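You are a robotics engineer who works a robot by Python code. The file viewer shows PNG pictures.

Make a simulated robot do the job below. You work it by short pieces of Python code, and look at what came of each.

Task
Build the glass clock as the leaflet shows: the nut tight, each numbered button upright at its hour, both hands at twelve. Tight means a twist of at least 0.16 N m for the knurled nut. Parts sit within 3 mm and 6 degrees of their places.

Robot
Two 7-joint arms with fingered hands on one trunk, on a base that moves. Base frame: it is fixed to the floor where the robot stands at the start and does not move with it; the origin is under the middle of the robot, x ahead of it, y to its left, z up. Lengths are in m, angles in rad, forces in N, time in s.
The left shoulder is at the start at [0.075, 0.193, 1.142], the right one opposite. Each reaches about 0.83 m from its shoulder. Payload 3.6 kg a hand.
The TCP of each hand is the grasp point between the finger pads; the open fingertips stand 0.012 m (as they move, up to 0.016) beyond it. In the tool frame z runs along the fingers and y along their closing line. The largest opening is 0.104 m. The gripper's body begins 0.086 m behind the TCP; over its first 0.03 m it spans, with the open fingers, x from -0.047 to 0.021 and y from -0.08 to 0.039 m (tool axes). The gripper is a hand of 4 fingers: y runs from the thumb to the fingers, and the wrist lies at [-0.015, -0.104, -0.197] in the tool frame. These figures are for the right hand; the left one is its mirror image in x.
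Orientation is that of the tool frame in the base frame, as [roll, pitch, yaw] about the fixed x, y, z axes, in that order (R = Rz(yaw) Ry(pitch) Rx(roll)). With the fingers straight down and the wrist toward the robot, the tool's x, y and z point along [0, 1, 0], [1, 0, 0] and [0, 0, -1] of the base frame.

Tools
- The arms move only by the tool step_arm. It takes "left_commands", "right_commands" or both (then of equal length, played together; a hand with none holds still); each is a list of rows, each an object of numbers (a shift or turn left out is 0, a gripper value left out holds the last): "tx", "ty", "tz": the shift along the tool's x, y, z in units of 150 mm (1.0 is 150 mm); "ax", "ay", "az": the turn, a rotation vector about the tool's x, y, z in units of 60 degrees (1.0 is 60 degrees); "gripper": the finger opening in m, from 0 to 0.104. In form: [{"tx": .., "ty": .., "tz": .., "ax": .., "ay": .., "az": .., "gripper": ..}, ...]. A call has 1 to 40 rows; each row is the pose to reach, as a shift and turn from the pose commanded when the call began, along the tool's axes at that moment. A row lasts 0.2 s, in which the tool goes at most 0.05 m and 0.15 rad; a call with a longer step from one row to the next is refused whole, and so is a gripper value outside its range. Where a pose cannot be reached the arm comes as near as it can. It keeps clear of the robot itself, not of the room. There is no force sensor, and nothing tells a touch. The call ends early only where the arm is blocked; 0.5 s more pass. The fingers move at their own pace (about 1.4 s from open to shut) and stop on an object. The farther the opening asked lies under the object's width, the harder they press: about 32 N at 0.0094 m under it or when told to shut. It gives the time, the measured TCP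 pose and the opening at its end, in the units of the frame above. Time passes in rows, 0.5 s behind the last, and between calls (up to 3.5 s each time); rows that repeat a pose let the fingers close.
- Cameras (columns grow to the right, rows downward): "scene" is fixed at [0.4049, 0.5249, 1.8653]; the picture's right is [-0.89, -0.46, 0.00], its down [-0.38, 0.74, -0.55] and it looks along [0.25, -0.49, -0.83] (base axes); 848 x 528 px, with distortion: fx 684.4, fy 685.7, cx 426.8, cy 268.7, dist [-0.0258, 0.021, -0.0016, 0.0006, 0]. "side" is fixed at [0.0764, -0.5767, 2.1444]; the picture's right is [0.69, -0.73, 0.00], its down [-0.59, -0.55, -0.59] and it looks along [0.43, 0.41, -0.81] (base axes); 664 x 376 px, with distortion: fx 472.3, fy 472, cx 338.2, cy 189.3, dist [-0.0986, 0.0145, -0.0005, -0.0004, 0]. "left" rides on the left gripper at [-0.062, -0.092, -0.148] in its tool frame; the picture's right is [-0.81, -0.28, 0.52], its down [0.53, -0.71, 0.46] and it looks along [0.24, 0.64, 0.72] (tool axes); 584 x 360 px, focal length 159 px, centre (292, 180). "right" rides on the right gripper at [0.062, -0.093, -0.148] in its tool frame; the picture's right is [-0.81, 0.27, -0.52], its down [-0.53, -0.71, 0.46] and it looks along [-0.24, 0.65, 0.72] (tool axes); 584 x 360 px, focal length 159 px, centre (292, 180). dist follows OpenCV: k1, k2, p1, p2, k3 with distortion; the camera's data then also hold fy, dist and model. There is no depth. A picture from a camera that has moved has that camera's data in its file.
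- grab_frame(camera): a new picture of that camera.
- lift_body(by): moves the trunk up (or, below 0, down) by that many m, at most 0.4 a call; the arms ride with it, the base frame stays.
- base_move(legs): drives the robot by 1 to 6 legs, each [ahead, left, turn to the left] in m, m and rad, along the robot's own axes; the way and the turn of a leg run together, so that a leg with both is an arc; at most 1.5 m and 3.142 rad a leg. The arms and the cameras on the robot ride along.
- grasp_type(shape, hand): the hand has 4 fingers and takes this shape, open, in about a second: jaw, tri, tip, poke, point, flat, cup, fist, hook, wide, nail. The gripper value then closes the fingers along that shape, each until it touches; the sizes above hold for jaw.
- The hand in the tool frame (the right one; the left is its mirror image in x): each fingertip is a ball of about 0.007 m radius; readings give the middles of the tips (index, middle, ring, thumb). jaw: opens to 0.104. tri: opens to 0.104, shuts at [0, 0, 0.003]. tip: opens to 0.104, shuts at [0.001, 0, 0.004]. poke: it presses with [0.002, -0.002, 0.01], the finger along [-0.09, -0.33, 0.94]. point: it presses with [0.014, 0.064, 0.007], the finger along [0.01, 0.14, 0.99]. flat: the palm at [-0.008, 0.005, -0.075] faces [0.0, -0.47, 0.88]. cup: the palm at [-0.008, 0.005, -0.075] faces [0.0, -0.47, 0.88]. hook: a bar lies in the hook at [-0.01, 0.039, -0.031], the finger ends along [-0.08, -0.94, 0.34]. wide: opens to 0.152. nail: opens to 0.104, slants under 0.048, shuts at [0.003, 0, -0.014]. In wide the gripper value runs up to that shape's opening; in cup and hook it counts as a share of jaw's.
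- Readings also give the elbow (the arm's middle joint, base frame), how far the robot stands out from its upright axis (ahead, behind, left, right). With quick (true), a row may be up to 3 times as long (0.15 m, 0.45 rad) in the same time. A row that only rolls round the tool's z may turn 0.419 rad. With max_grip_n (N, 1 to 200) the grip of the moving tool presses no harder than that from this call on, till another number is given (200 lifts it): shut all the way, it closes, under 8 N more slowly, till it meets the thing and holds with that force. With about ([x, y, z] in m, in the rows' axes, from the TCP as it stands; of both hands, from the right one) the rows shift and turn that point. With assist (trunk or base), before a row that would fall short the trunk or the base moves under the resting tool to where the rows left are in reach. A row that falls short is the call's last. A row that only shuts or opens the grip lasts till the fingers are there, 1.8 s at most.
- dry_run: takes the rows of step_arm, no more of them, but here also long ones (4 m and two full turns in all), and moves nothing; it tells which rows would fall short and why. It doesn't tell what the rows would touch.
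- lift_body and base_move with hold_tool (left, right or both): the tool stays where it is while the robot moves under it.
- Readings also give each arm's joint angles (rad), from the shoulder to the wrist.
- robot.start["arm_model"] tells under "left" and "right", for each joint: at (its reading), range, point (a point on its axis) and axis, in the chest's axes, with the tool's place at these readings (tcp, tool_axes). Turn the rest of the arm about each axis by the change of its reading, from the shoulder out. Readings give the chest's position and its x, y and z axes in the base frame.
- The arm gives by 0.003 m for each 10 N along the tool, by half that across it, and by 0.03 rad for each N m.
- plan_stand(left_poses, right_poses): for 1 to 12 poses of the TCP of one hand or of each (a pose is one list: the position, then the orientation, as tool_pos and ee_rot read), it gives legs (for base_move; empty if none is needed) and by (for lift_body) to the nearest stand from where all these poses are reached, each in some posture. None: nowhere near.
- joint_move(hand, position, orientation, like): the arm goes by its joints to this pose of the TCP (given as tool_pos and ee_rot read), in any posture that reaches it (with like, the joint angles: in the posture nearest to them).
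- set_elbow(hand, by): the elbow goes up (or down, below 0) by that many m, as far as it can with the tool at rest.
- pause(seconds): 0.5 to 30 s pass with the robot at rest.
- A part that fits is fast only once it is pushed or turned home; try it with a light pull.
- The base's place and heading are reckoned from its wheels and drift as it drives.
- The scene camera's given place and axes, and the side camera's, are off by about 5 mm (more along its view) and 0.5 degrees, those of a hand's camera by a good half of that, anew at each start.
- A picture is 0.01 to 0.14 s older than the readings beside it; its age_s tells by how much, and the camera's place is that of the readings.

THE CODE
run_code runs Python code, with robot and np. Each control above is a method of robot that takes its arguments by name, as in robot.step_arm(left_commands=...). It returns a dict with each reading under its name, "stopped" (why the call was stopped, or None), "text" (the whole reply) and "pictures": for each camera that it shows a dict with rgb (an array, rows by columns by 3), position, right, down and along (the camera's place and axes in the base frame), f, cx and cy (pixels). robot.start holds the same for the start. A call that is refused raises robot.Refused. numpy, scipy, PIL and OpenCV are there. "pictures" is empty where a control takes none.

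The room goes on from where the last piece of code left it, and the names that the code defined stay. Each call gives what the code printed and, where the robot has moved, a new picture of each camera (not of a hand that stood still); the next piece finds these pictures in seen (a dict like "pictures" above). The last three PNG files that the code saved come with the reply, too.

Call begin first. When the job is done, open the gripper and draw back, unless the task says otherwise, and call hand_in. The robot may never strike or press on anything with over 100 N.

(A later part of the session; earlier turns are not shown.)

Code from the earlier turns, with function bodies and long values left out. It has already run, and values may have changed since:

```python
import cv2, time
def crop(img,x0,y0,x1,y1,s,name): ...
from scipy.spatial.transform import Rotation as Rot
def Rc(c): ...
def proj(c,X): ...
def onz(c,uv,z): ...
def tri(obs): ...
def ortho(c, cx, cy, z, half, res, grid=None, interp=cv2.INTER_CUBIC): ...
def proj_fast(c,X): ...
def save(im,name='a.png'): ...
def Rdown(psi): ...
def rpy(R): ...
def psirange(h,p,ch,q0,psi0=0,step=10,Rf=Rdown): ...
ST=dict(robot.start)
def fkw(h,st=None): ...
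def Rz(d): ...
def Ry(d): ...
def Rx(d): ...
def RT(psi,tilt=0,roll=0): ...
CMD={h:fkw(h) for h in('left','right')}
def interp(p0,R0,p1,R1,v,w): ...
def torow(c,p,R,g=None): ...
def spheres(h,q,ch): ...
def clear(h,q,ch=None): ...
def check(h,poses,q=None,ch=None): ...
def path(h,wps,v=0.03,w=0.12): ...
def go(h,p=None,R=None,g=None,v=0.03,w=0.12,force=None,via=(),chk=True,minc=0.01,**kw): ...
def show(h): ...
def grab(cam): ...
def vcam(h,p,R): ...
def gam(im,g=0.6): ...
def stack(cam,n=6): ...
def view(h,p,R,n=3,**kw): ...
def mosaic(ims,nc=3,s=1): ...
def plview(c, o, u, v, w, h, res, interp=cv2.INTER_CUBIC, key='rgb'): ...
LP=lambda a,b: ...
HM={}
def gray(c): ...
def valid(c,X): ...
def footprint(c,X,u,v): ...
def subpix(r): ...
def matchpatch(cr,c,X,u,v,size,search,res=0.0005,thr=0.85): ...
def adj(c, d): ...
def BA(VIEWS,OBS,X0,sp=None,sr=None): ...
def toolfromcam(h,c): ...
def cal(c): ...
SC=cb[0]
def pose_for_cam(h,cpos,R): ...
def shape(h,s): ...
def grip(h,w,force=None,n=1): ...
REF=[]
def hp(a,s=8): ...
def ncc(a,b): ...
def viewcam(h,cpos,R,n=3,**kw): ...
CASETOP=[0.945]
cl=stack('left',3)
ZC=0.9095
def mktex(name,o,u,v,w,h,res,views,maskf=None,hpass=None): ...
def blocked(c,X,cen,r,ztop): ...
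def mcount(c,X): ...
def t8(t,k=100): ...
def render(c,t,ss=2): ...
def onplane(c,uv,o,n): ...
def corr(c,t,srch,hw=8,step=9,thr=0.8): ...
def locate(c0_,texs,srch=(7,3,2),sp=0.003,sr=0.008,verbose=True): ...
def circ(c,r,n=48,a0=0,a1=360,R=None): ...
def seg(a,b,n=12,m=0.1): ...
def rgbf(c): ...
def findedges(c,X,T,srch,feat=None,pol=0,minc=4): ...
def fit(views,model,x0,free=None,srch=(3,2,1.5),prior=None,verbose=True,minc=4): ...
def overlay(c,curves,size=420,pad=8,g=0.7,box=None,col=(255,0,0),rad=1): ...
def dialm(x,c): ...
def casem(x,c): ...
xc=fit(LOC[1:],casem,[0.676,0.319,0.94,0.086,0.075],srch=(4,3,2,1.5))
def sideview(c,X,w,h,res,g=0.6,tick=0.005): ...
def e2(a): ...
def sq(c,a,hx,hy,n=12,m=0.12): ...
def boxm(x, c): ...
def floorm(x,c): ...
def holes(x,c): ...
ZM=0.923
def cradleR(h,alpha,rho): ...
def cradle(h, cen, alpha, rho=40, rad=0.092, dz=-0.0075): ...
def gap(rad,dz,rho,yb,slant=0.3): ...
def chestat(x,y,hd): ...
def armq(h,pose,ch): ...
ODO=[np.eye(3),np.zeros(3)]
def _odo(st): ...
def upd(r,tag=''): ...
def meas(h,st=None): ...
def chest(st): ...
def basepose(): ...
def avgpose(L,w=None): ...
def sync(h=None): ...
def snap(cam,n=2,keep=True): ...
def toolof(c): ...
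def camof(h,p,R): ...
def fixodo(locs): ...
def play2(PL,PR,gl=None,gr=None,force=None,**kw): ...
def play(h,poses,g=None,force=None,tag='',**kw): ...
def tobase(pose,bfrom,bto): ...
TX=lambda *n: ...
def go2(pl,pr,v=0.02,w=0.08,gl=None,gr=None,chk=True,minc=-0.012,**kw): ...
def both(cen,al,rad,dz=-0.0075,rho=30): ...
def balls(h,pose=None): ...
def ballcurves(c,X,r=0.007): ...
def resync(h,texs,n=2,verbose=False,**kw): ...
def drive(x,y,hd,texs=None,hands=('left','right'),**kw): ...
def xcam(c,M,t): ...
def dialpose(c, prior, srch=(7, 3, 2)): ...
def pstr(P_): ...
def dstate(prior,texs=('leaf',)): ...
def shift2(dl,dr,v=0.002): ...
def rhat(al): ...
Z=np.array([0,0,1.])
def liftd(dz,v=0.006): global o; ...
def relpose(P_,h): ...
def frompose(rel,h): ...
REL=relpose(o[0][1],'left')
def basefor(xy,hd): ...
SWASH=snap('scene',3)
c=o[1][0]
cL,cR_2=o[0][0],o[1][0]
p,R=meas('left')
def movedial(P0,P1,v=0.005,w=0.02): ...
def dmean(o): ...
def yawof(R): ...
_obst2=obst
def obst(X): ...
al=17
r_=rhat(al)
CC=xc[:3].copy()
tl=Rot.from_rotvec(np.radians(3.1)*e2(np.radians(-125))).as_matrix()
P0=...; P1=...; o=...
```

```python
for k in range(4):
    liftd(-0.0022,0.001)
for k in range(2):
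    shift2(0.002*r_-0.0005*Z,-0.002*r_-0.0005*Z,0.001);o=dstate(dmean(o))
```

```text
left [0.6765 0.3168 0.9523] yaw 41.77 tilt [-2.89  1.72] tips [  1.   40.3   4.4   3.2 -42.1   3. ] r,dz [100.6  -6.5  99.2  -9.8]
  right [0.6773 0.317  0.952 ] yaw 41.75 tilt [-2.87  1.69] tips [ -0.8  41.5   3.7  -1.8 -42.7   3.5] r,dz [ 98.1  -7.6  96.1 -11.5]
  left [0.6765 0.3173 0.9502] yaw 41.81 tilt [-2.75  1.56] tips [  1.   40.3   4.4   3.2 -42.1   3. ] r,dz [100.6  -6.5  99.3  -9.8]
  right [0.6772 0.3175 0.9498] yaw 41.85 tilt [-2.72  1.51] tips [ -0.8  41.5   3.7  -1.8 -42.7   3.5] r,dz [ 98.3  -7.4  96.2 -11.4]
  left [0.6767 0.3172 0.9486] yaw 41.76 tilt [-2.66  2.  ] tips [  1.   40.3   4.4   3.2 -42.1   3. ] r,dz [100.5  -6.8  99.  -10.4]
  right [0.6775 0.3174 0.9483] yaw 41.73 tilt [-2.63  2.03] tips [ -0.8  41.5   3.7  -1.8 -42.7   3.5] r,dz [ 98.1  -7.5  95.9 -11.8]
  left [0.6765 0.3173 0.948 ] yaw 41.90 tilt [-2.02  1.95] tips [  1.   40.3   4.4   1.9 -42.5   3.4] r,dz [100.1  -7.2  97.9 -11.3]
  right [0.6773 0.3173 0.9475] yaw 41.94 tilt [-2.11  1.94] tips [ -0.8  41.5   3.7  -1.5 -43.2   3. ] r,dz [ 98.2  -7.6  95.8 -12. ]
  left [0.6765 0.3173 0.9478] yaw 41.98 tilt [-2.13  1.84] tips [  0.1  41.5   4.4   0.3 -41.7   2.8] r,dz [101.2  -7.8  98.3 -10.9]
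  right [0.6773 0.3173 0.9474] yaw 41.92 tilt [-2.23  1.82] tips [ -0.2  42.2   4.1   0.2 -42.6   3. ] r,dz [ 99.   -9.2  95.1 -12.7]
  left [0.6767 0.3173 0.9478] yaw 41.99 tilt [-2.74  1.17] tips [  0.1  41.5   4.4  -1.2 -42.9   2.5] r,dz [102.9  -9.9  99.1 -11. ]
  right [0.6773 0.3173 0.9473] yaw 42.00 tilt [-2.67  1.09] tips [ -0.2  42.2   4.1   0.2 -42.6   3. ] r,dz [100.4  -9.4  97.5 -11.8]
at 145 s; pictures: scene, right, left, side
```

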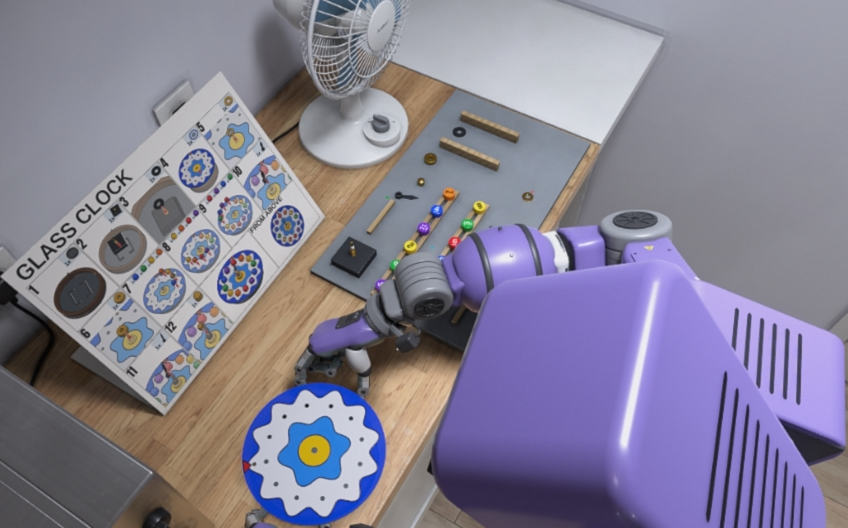

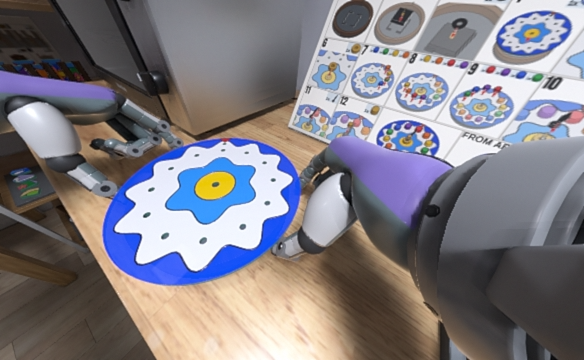

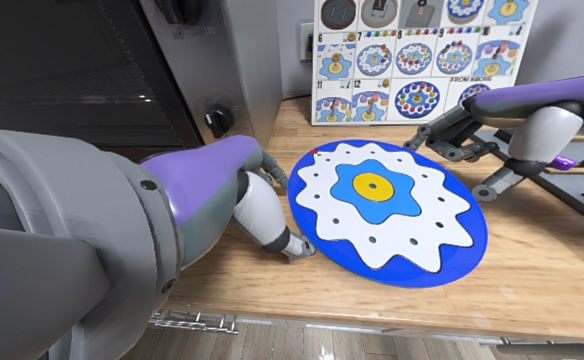

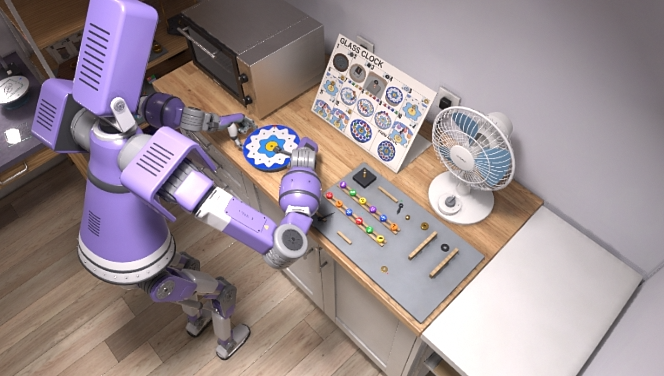

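```python
shift2(0.011*r_,-0.013*r_,0.002);o=dstate(dmean(o))
DREST=dmean(o)
shift2(0.03*Z+[-0.005,0,0],0.03*Z,0.006);shift2(0.07*Z+[-0.03,-0.03,0],0.07*Z+[-0.03,0,0],0.02)
o=dstate(DREST);print(pstr(dialpose(snap('scene',2),DREST)))
print(onz(SWASH,[[459.5,131.5],[440,141],[498,163],[460,115],[518,136]],ZM+0.002)[:1],onz(SWASH,[[441,140],[498,163],[461,114],[518,135]],ZM+0.02))
save(ortho(SWASH,0.745,-0.30,0.925,0.1,0.0003,0.02))
```

```text
left [0.6764 0.3173 0.9479] yaw 41.99 tilt [-2.63  1.15] tips [  0.1  41.5   4.4  -1.2 -42.9   2.5] r,dz [113.3  -9.4 109.6 -10.6]
  right [0.6773 0.3173 0.9473] yaw 42.01 tilt [-2.64  1.17] tips [ -0.2  42.2   4.1   0.2 -42.6   3. ] r,dz [111.8 -10.1 109.2 -12.7]
  left [0.6765 0.3172 0.948 ] yaw 41.87 tilt [-2.53  1.22] tips [ -0.2  42.4   3.7  -1.2 -42.9   2.5] r,dz [ 81.   92.  110.7  89.8]
  right [0.6775 0.3175 0.9472] yaw 42.06 tilt [-2.47  1.28] tips [ -0.2  42.2   4.1   0.2 -42.6   3. ] r,dz [100.1  90.7 117.5  87.8]
[0.6775 0.318  0.9468] yaw 41.75 tilt [-2.45  1.58]
[[ 0.7751 -0.3339  0.925 ]] [[ 0.7885 -0.2824  0.943 ]
 [ 0.6723 -0.2799  0.943 ]
 [ 0.7856 -0.36    0.943 ]
 [ 0.6681 -0.3601  0.943 ]]
at 150 s; pictures: scene, right, left, side, a.png
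```

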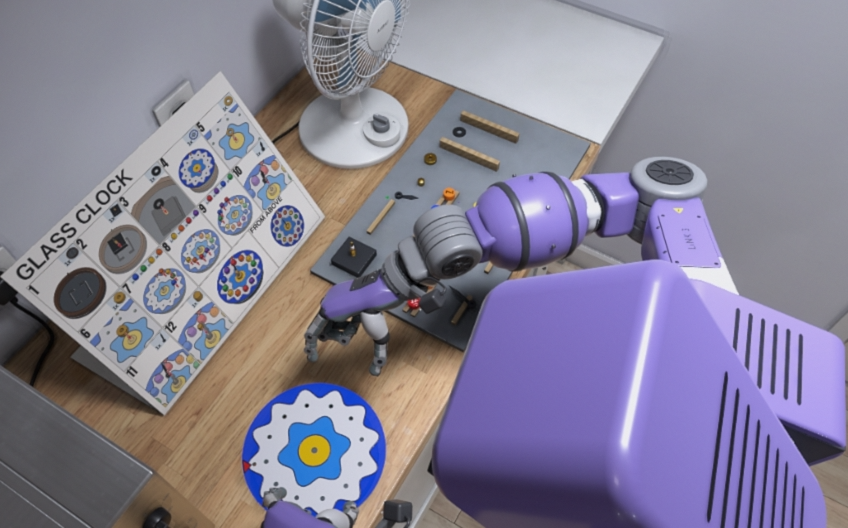

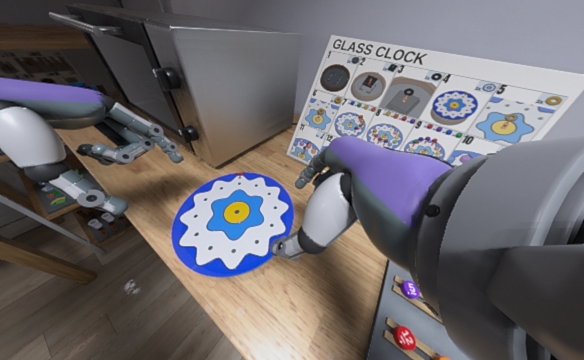

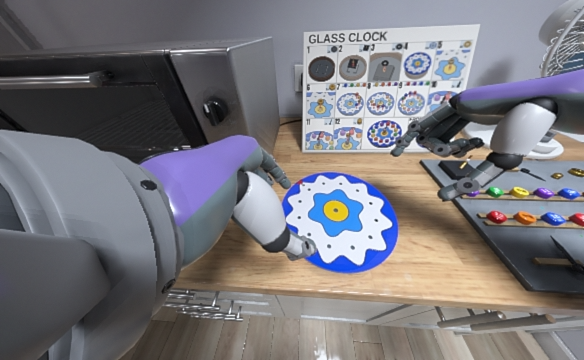

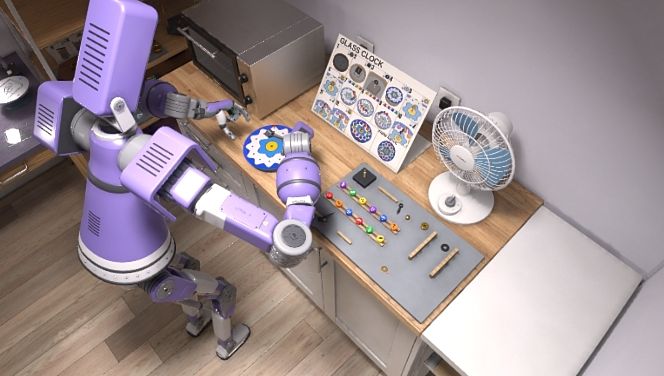

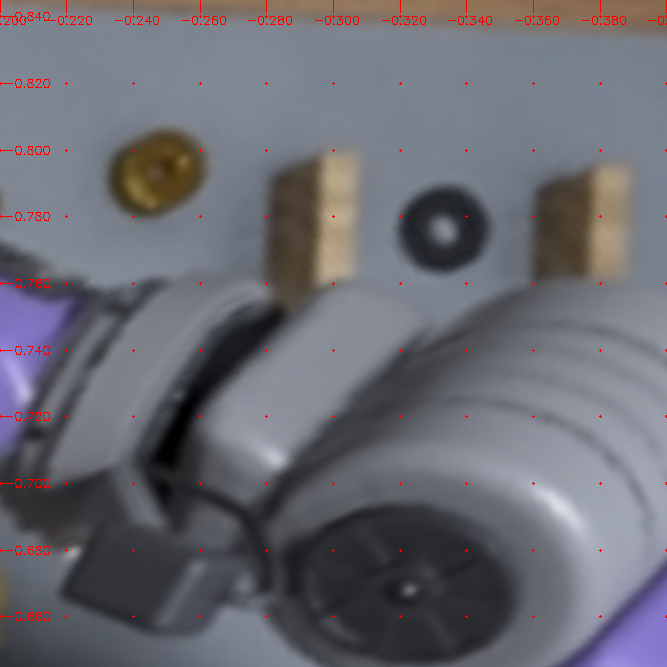

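```python
CASETOP[0]=0.955
b=basepose()
go('left',[0.64,0.36,1.12],RT(10,0),minc=0.0);go('right',[0.62,0.05,1.12],RT(15,5))
drive(0.24,0.10,0.0);drive(0.29,-0.16,0.0,texs=TX('leaf'))
print([clear(h,ST[h+'_joint angles'])[0] for h in('left','right')])
go('right',[0.66,-0.60,1.15],RT(-10,5))
shape('left','nail')
go('left',[0.775,-0.333,0.965],RT(-6,0),g=0.036,via=[([0.75,-0.25,1.05],RT(-6,0))],minc=0)
show('left');print(ST['left_fingertips'],ST['right_elbow'])
c=snap('left',3)
def ringm(x,c): return [circ(x[:3],x[3],24),circ(x[:3],x[4],12)]
xw=fit([c],ringm,[0.776,-0.3335,0.925,0.013,0.0045],free=[0,1,3,4])
xw2=fit([SWASH],ringm,[0.776,-0.3335,0.925,0.013,0.0045],free=[0,1,3,4])
save(np.hstack([overlay(c,ringm(xw,c),500,pad=40),overlay(SWASH,ringm(xw2,c),500,pad=20)]))
```

```text
base [ 0.2411  0.0948 -0.0004]
no odo fix
base [ 0.287  -0.1558 -0.0044]
[(0.098, 'fan/fing'), (0.159, 'wall/fore')]
left cmd [ 0.775 -0.333  0.965] fk [ 0.7744 -0.3325  0.9658] meas [ 0.7755 -0.3304  0.9656] rotErr(deg) [0.19 0.13 0.03] w 0.0363 q [1.583, -0.098, -1.606, 1.368, 0.67, -1.41, 1.45]
[[-0.002, 0.0246, -0.0142], [0.009, -0.0043, -0.0474], [0.0254, -0.0067, -0.0551], [-0.0016, -0.026, -0.0156]] [0.2815, -0.5844, 1.4733]
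fit [0.77454, -0.3364, 0.925, 0.01216, 0.00401] sd(mm) [0.74 1.92 1.14 1.77] res 0.48 n 12
fit [0.77609, -0.33311, 0.925, 0.01305, 0.00363] sd(mm) [0.18 0.19 0.17 0.21] res 0.09 n 36
at 165 s; pictures: scene, right, left, side, a.png
```

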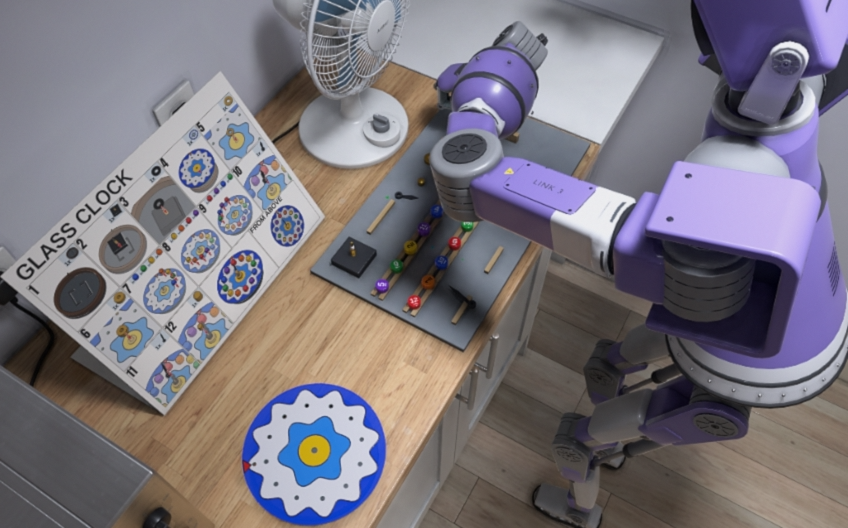

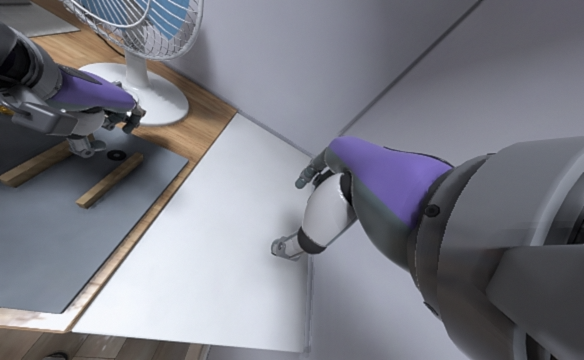

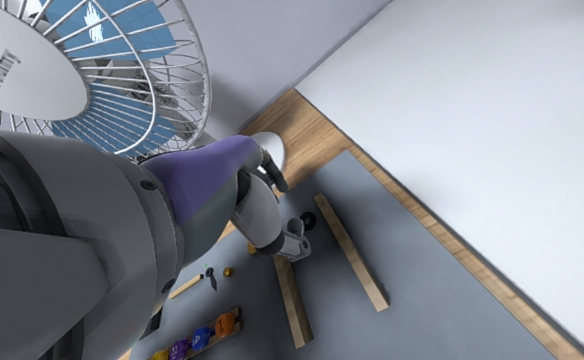

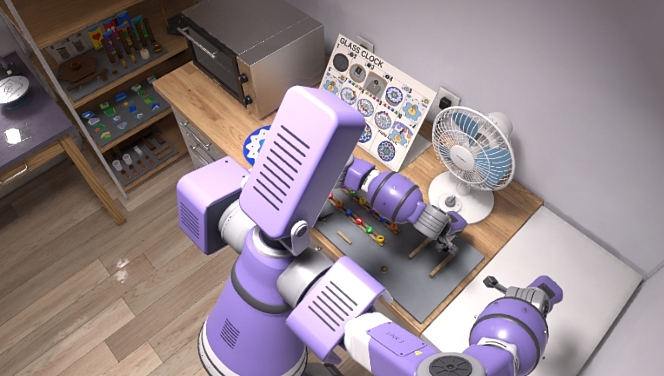

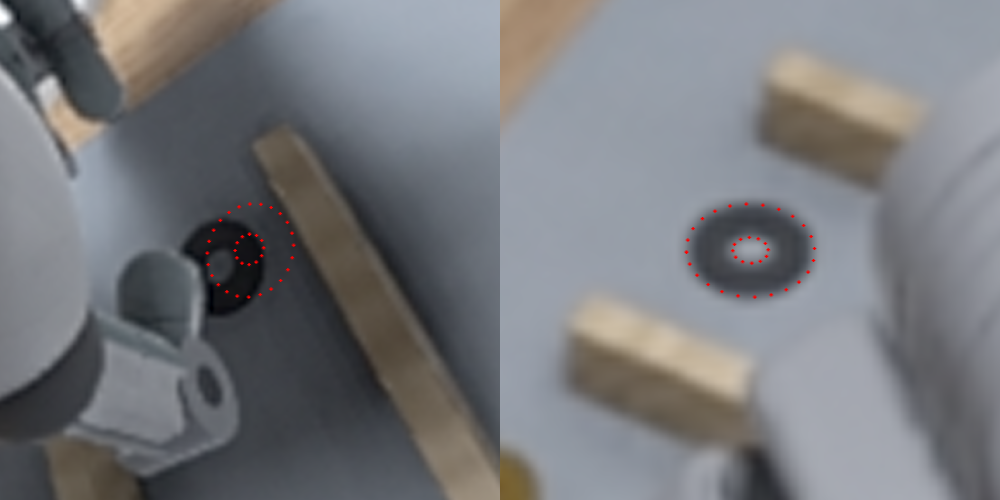

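```python
HM0={k:v.copy() for k,v in HM.items()}
m=np.zeros((360,584),np.uint8)
cv2.fillPoly(m,[np.array([[303,238],[302,215],[308,195],[322,176],[323,155],[333,133],[400,143],[455,160],[490,144],[584,128],[584,360],[452,360],[405,272],[358,226],[335,240],[318,250]])],1)
HMS={'right':m>0,'left':(m>0)[:,::-1]}
_valid0=valid
def valid(c,X):
    Y=(np.atleast_2d(X)-c['position'])@Rc(c).T;uv=proj_fast(c,X);H,W=c['rgb'].shape[:2]
    ok=(Y[:,2]>0.03)&(uv[:,0]>2)&(uv[:,0]<W-3)&(uv[:,1]>2)&(uv[:,1]<H-3)
    if c['name'] in HM:
        ii=np.clip(uv.round().astype(int),0,[W-1,H-1]);ok&=~HMS[c['name']][ii[:,1],ii[:,0]]
    return ok
cr=snap('right',3)
a=onz(c,[[307.5,220]],0.925)[0];b=onz(cr,[[116.5,155.5]],0.925)[0]
xw=fit([c],ringm,[*a,0.013,0.0039],free=[0,1]);xw3=fit([cr],ringm,[*b,0.013,0.0039],free=[0,1])
xw4=fit([c,cr],ringm,[*a,0.013,0.0039],free=[0,1,2])
save(np.hstack([overlay(c,ringm(xw,c),400,pad=20),overlay(cr,ringm(xw3,c),400,pad=20)]))
```

```text
fit [0.77541, -0.32698, 0.925, 0.013, 0.0039] sd(mm) [0.12 0.16] res 0.09 n 31
fit [0.77477, -0.3296, 0.925, 0.013, 0.0039] sd(mm) [0.16 0.15] res 0.11 n 36
fit [0.77978, -0.32502, 0.91645, 0.013, 0.0039] sd(mm) [0.4  0.3  0.73] res 0.14 n 68
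at 165 s; pictures: a.png
```

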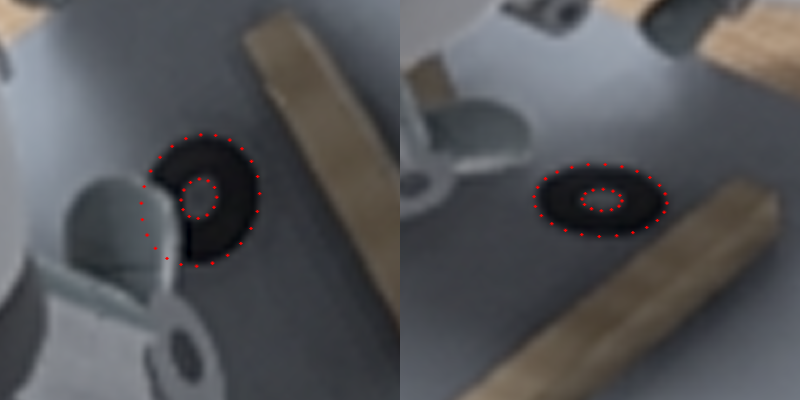

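```python
def shiftodo(d):
    d=np.r_[d[:2],0];ODO[1]=ODO[1]+d;ST['ODO']=(ODO[0].copy(),ODO[1].copy())
    for h in CMD: CMD[h]=(CMD[h][0]+d,CMD[h][1])
def tipmid(h):
    f=np.array(ST[h+'_fingertips']);return (f[0]+f[3])/2
CMD['left']=c['tool'];shiftodo(xw2[:2]-xw[:2])
R_=RT(-4,0);off=R_@np.r_[-0.002,-0.0005,0]
go('left',np.r_[xw2[:2],ZM-0.005+0.012]-off,R_,v=0.01,chk=False)
go('left',np.r_[xw2[:2],ZM-0.005+0.004]-off,R_,v=0.004,chk=False)
c=snap('left',3);cr=snap('right',3);show('left')
xw=fit([c],ringm,[*xw2[:2],0.9245,0.013,0.0039],free=[0,1])
p,R=c['tool'];print('washer in tool',R.T@(xw[:3]-p),p)
save(np.hstack([overlay(c,ringm(xw,c),450,pad=20),overlay(cr,ringm(xw2,c),450,pad=40)]))
```

```text
left cmd [ 0.7767 -0.3311  0.922 ] fk [ 0.7771 -0.3337  0.9211] meas [ 0.7774 -0.3331  0.9221] rotErr(deg) [ 0.14 -0.5  -0.14] w 0.0363 q [1.491, -0.103, -1.632, 1.312, 0.569, -1.368, 1.485]
fit [0.77565, -0.33471, 0.9245, 0.013, 0.0039] sd(mm) [0.15 0.12] res 0.16 n 34
washer in tool [-0.0016 -0.0015 -0.0027] [ 0.7773 -0.3332  0.9218]
at 167 s; pictures: scene, left, side, a.png
```

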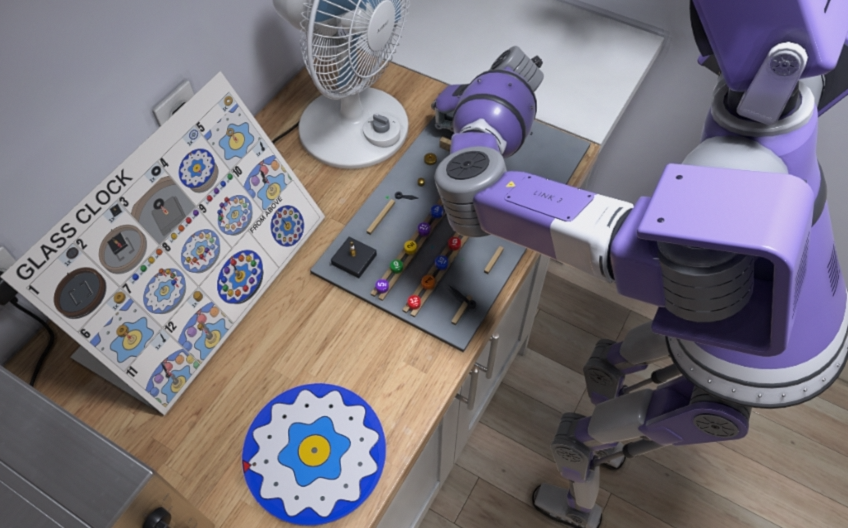

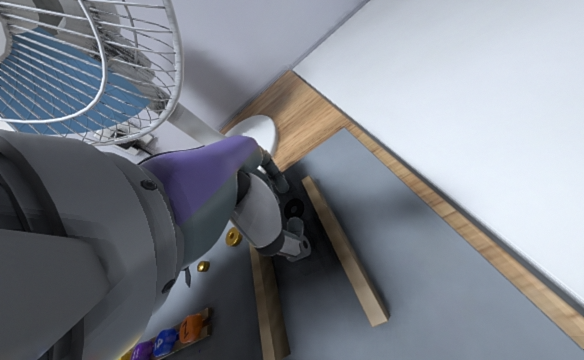

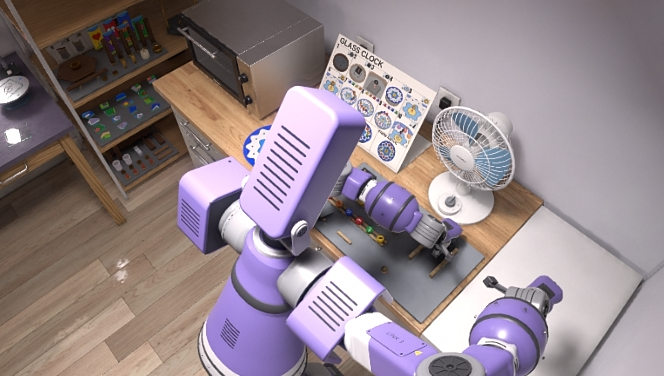

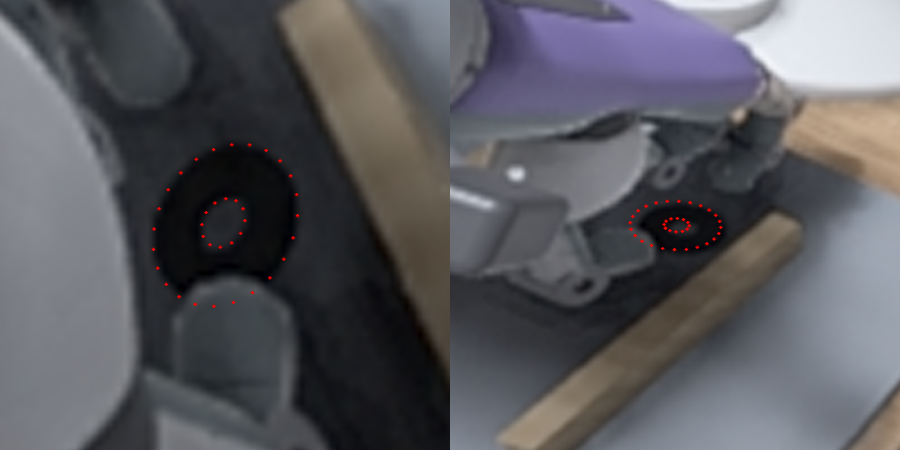

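```python
def rel(h,d,v=0.003,**kw): return go(h,CMD[h][0]+np.array(d,float),None,v=v,chk=False,**kw)
def tips(h): return (np.array(ST[h+'_fingertips'])[[0,3]]*1e3).round(1).ravel()
for k in range(4):
    rel('left',[0,0,-0.0015]);c=snap('left',2)
    x=fit([c],ringm,[*xw[:2],0.9245,0.013,0.0039],free=[0,1],verbose=False)
    print(CMD['left'][0][2].round(4),c['tool'][0][2].round(4),proj(c,x[:3])[0].round(2),tips('left'),ST['left_grip_width'])
```

```text
0.9205 0.9211 [292.49 208.2 ] [ -2.   24.6 -14.2  -1.6 -26.  -15.6] 0.0363
0.919 0.9183 [291.72 207.69] [ -2.   24.6 -14.2  -1.6 -26.  -15.6] 0.0363
0.9175 0.917 [291.3  207.44] [ -2.   24.6 -14.2  -1.6 -26.  -15.6] 0.0363
0.916 0.9151 [290.66 206.96] [ -2.   24.6 -14.2  -1.6 -26.  -15.6] 0.0362
at 169 s; pictures: scene, left, side
```

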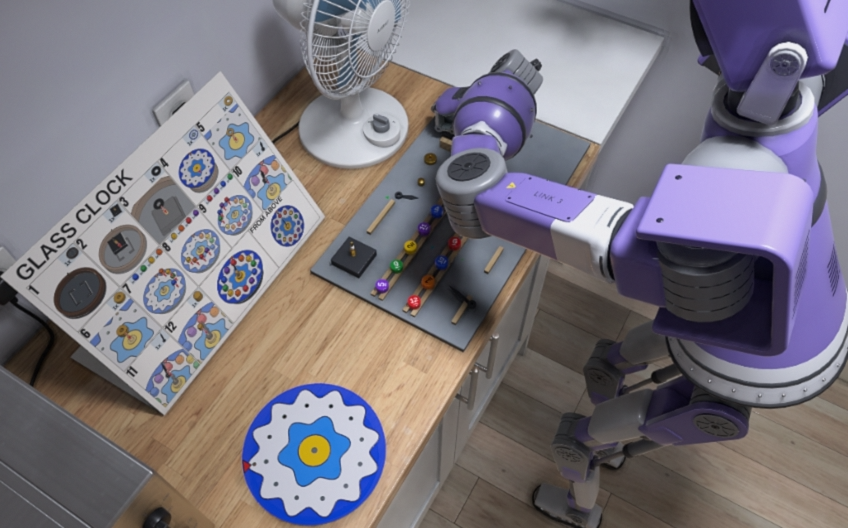

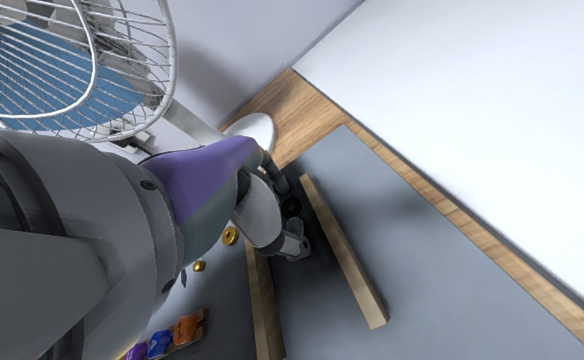

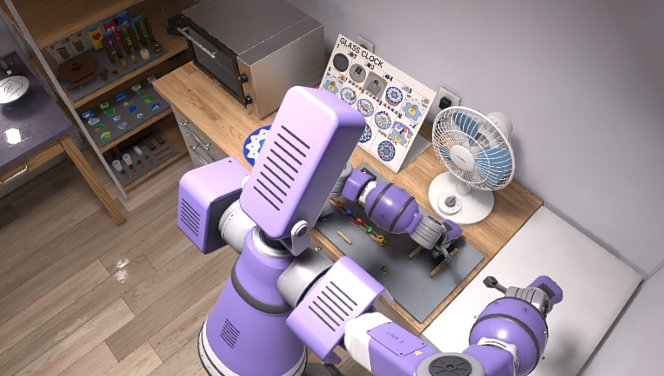

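```python
def pshift(c0,c1,uv,hw=5,s=3):
    j,i=np.round(uv).astype(int);A=gray(c0)[i-hw:i+hw+1,j-hw:j+hw+1];B=gray(c1)[i-hw-s:i+hw+s+1,j-hw-s:j+hw+s+1]
    r=subpix(cv2.matchTemplate(B,A,cv2.TM_CCOEFF_NORMED))
    return None if r is None else np.round([r[0]-s,r[1]-s],2)
c0_=c
for k in range(3):
    rel('left',[0,0,-0.001]);c=snap('left',2)
    x=fit([c],ringm,[*xw[:2],0.9245,0.013,0.0039],free=[0,1],verbose=False)
    print(CMD['left'][0][2].round(4),c['tool'][0][2].round(4),proj(c,x[:3])[0].round(2),tips('left'),ST['left_grip_width'],pshift(c0_,c,[303,245]),pshift(c0_,c,[281,182]))
```

```text
0.915 0.9151 [290.17 206.6 ] [ -2.   24.6 -14.2  -1.6 -26.  -15.6] 0.0362 [-0.08  0.01] [-0.1 -0.1]
0.914 0.9147 [290.04 206.62] [ -2.   24.6 -14.2  -1.6 -26.  -15.6] 0.0363 [-0.09  0.01] [-0.12 -0.11]
0.913 0.915 [290.08 206.61] [ -2.   24.6 -14.2  -1.6 -26.  -15.6] 0.0363 [-0.04  0.07] [-0.1  -0.15]
at 170 s; pictures: scene, side
```

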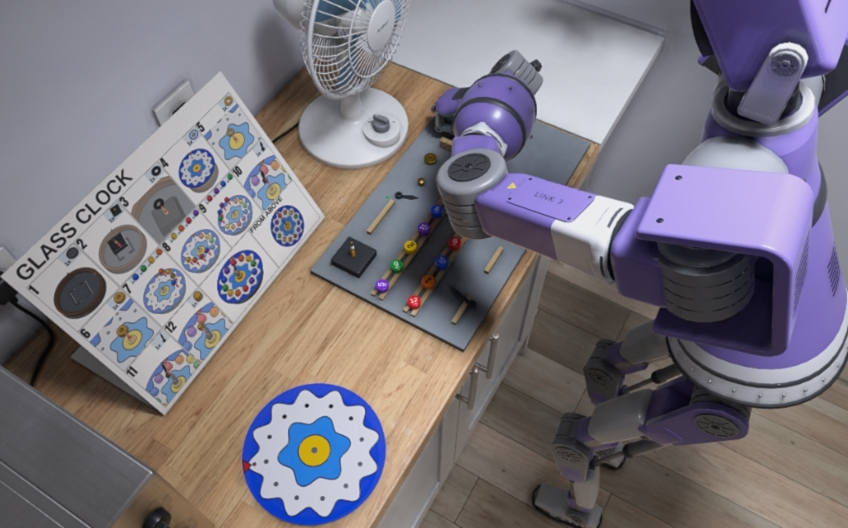

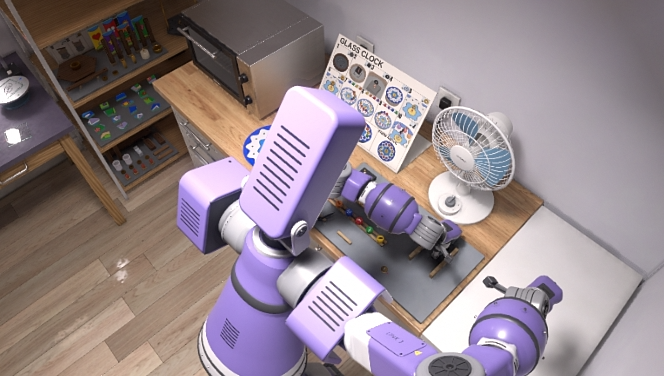

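```python
rel('left',[0,0,0.0005])
grip('left',0.0,force=5);upd(robot.pause(seconds=0.5));print(ST['left_grip_width'],tips('left'))
ca=snap('left',2)
rel('left',[0,0,0.016],v=0.004);print(ST['left_grip_width'],tips('left'))
cb_=snap('left',2);cr=snap('right',2)
save(np.hstack([overlay(ca,[],400,box=[292,208,70],g=0.5),overlay(cb_,[],400,box=[292,208,70],g=0.5),overlay(cr,[],400,box=[112,145,70],g=0.5)]))
```

```text
0.0204 [ -3.2  16.  -14.1  -2.3 -19.3 -14.6]
0.0182 [ -2.6  16.5 -12.8  -1.8 -18.1 -14.7]
at 173 s; pictures: scene, left, side, a.png
```

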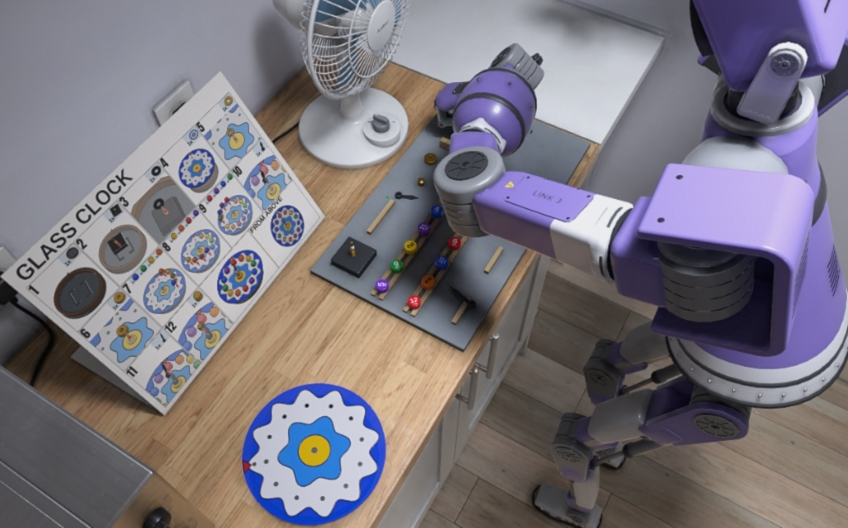

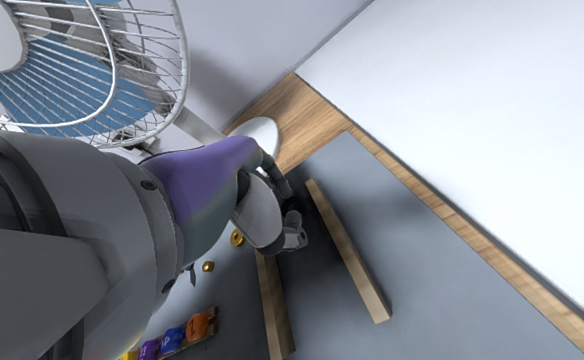

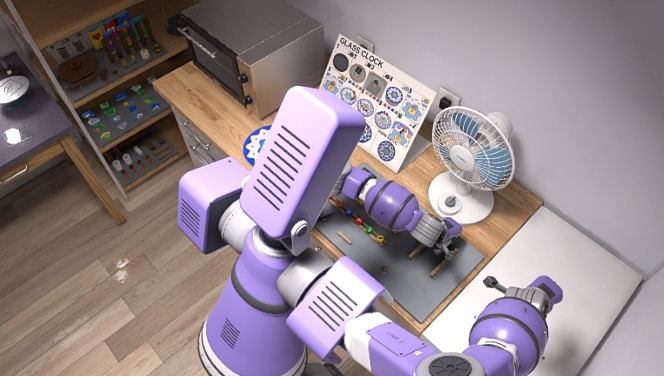

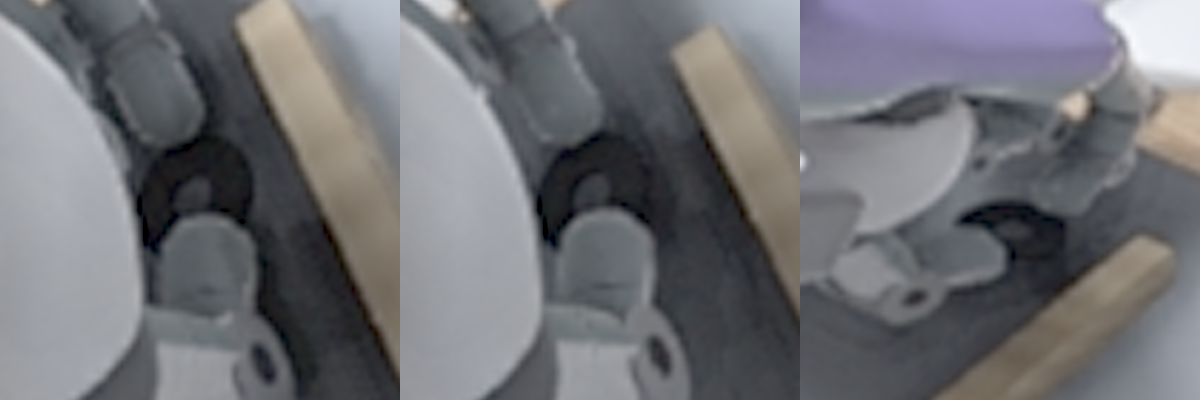

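```python
rel('left',[0,0,0.03],v=0.008)
go('left',[0.79,0.135,0.95],RT(0,0),via=[([0.77,-0.25,1.03],None),([0.78,0.12,1.03],RT(0,0))],v=0.03,minc=0)
print(ST['left_grip_width'])
c=locate(snap('left',2),TX('leaf','counter'),srch=(10,3,2));fixodo([c]);CMD['left']=toolof(c)
go('left',[0.79,0.135,0.912],RT(0,0),v=0.008,chk=False)
c=resync('left',TX('leaf','counter'))
for k in range(7):
    rel('left',[0,0,-0.0015]);c=locate(snap('left',1),TX('leaf','counter'),verbose=False)
    print(CMD['left'][0][2].round(4),toolof(c)[0],ST['left_grip_width'])
    if toolof(c)[0][2]-CMD['left'][0][2]>0.0012:break
```

```text
0.0184
left {'leaf': 259, 'counter': 42} d(mm,mrad) [ 0.3 -0.8  0.6  0.8  0.1  0.2] sd [0.13 0.21 0.1  0.72 0.33 0.32] res 0.37
odo fix [[1.0, -0.6, -0.2]] [-0.03]
left err mm [-1.5 -0.7  1.3] deg [-0.12 -0.32 -0.14] sd [0.11 0.21 0.11]
0.9118 [0.7883 0.1342 0.9124] 0.0183
0.9103 [0.7891 0.1348 0.9103] 0.0178
0.9088 [0.7887 0.1346 0.9087] 0.0178
0.9073 [0.7887 0.1345 0.9078] 0.0178
0.9058 [0.7888 0.1346 0.9058] 0.0178
0.9043 [0.7889 0.1345 0.9042] 0.0178
0.9028 [0.7889 0.1345 0.9039] 0.0181
at 184 s; pictures: scene, left, side
```

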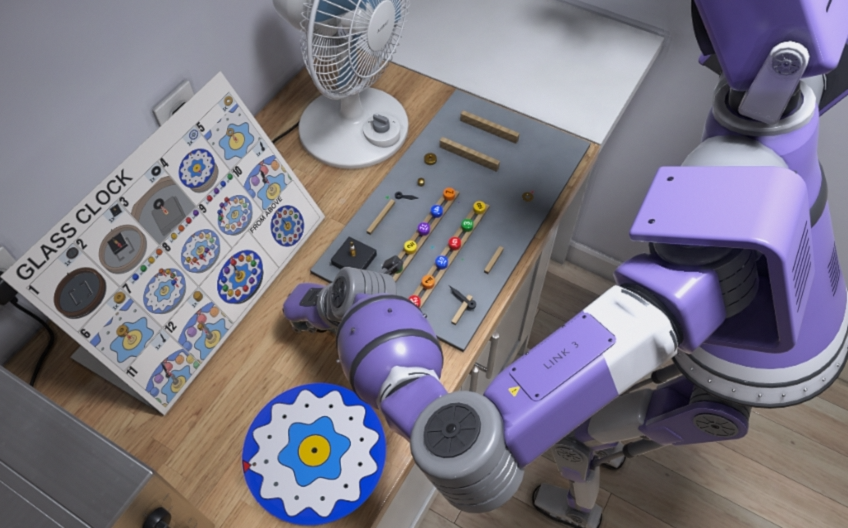

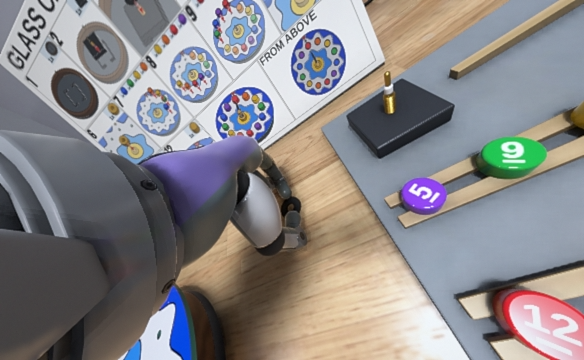

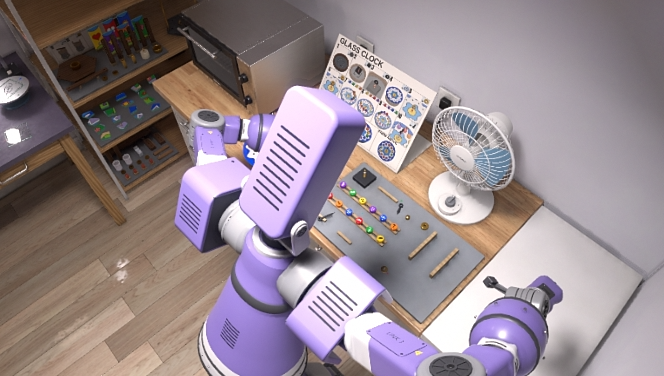

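```python
ZM=0.9215;NAILZ=-0.0058
rel('left',[0,0,0.0012]);grip('left',0.034);rel('left',[0,0,0.03],v=0.008)
go('left',[0.78,0.17,1.0],RT(0,0),minc=0)
c=locate(snap('left',3),TX('leaf','counter'))
xw=fit([c],ringm,[0.788,0.1325,ZC+0.001,0.013,0.0039],free=[0,1],srch=(5,3,1.5));RW=xw[:3].copy()
save(overlay(c,ringm(xw,c),400,pad=20))
```

```text
left {'leaf': 258, 'counter': 60} d(mm,mrad) [ 1.3  0.2 -0.   2.  -1.6  0.2] sd [0.21 0.24 0.12 0.8  0.5  0.41] res 0.38
fit [0.78835, 0.13358, 0.9105, 0.013, 0.0039] sd(mm) [0.14 0.16] res 0.16 n 36
at 188 s; pictures: scene, left, side, a.png
```

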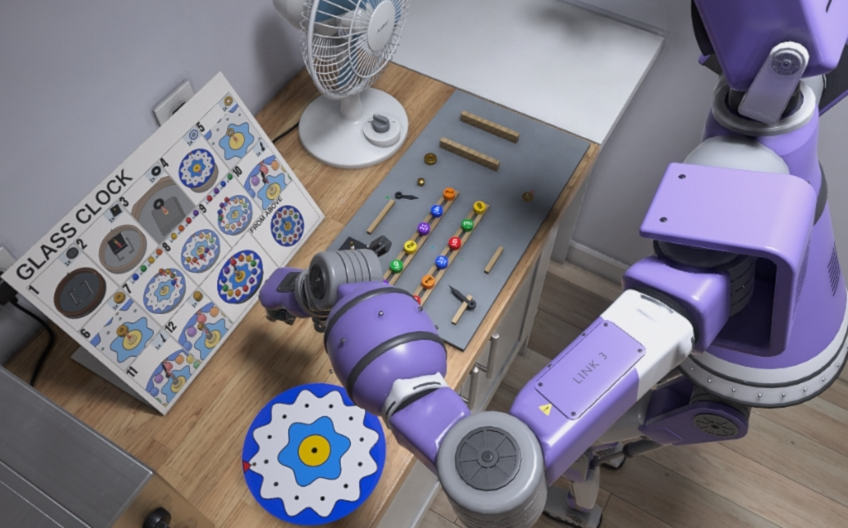

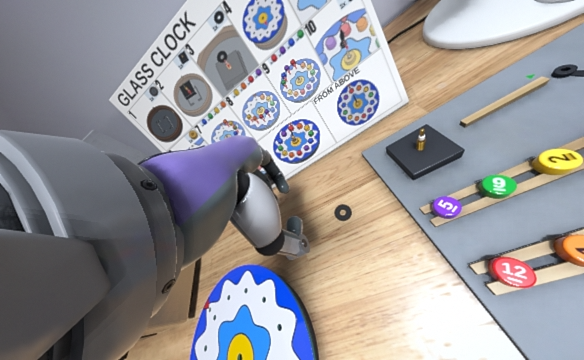

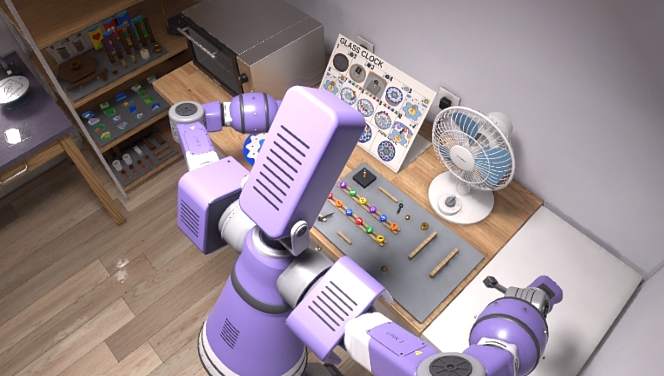

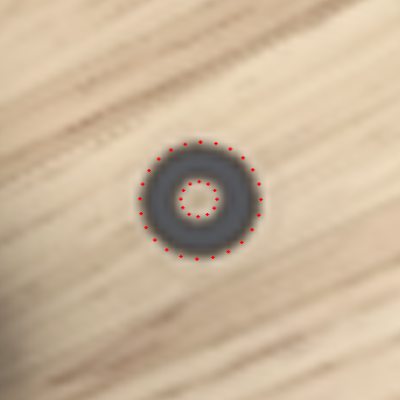

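```python
go('left',[0.70,0.12,1.12],RT(0,0))
s=snap('scene',1);b=basepose();print(b)
for z in(0.0,0.04):print('foot',onz(s,[[533,495]],z)-np.r_[b[:2],0])
for z in(0.35,0.42,0.5):print('knees',onz(s,[[551,440],[586,358]],z)-np.r_[b[:2],0])
print('handle',tri([(SC,np.array([474,372.])),(REF[7],np.array([0,0.]))])[0] if 0 else onz(s,[[476,368],[495,338]],0.80))
crop(gam(s['rgb']),440,300,800,528,3,'a.png')
for b in((0.28,0.17,0.55),(0.27,0.14,0.6),(0.25,0.16,0.55),(0.27,0.10,0.6),(0.25,0.10,0.66)):
  for al in(45,50):
    o_=[]
    for h in('left','right'):
        q,e,m,X,rr,nm=armq(h,cradle(h,[0.676,0.318,0.944],al,30),chestat(*b));ob=obst(X)
        o_.append((round(e,3),q[[3,5,6]].round(2),X[9].round(2)))
    print(b,al,o_)
```

```text
[ 0.2886 -0.1626 -0.005 ]
foot [[0.0883 0.1035 0.    ]]
foot [[0.0888 0.1159 0.04  ]]
knees [[ 0.1044  0.0785  0.35  ]
 [ 0.1065 -0.1534  0.35  ]]
knees [[ 0.1046  0.1063  0.42  ]
 [ 0.1066 -0.1148  0.42  ]]
knees [[ 0.1049  0.1382  0.5   ]
 [ 0.1068 -0.0708  0.5   ]]
handle [[ 0.5556  0.0368  0.8   ]
 [ 0.5508 -0.0304  0.8   ]]
(0.28, 0.17, 0.55) 45 [(np.float64(0.0), array([ 2.29, -1.36,  1.68]), array([0.24, 0.57, 1.04])), (np.float64(0.0), array([ 1.95,  0.55, -2.53]), array([ 0.64, -0.16,  1.18]))]
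(0.28, 0.17, 0.55) 50 [(np.float64(0.0), array([ 2.32, -1.46,  1.74]), array([0.24, 0.55, 1.03])), (np.float64(0.0), array([ 1.87,  0.61, -2.77]), array([ 0.65, -0.15,  1.17]))]
(0.27, 0.14, 0.6) 45 [(np.float64(0.0), array([ 2.21, -1.27,  1.61]), array([0.22, 0.54, 1.05])), (np.float64(0.0), array([ 1.92,  0.55, -2.46]), array([ 0.65, -0.17,  1.17]))]
(0.27, 0.14, 0.6) 50 [(np.float64(0.0), array([ 2.24, -1.37,  1.69]), array([0.22, 0.53, 1.04])), (np.float64(0.0), array([ 1.84,  0.6 , -2.7 ]), array([ 0.66, -0.15,  1.17]))]
(0.25, 0.16, 0.55) 45 [(np.float64(0.0), array([ 2.19, -1.32,  1.65]), array([0.23, 0.56, 1.04])), (np.float64(0.0), array([ 1.82,  0.59, -2.66]), array([ 0.62, -0.15,  1.17]))]
(0.25, 0.16, 0.55) 50 [(np.float64(0.0), array([ 2.22, -1.42,  1.72]), array([0.23, 0.54, 1.03])), (np.float64(0.0), array([ 1.74,  0.69, -2.88]), array([ 0.62, -0.14,  1.15]))]
(0.27, 0.1, 0.6) 45 [(np.float64(0.0), array([ 2.17, -1.17,  1.56]), array([0.2 , 0.52, 1.07])), (np.float64(0.0), array([ 1.86,  0.6 , -2.36]), array([ 0.67, -0.17,  1.16]))]
(0.27, 0.1, 0.6) 50 [(np.float64(0.0), array([ 2.21, -1.27,  1.66]), array([0.2 , 0.51, 1.06])), (np.float64(0.0), array([ 1.78,  0.61, -2.6 ]), array([ 0.67, -0.16,  1.16]))]
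(0.25, 0.1, 0.66) 45 [(np.float64(0.0), array([ 2.06, -1.16,  1.5 ]), array([0.19, 0.5 , 1.06])), (np.float64(0.0), array([ 1.83,  0.56, -2.43]), array([ 0.66, -0.17,  1.17]))]
(0.25, 0.1, 0.66) 50 [(np.float64(0.0), array([ 2.1 , -1.26,  1.6 ]), array([0.2 , 0.5 , 1.05])), (np.float64(0.0), array([ 1.75,  0.61, -2.68]), array([ 0.66, -0.16,  1.16]))]
at 190 s; pictures: scene, left, side, a.png
```

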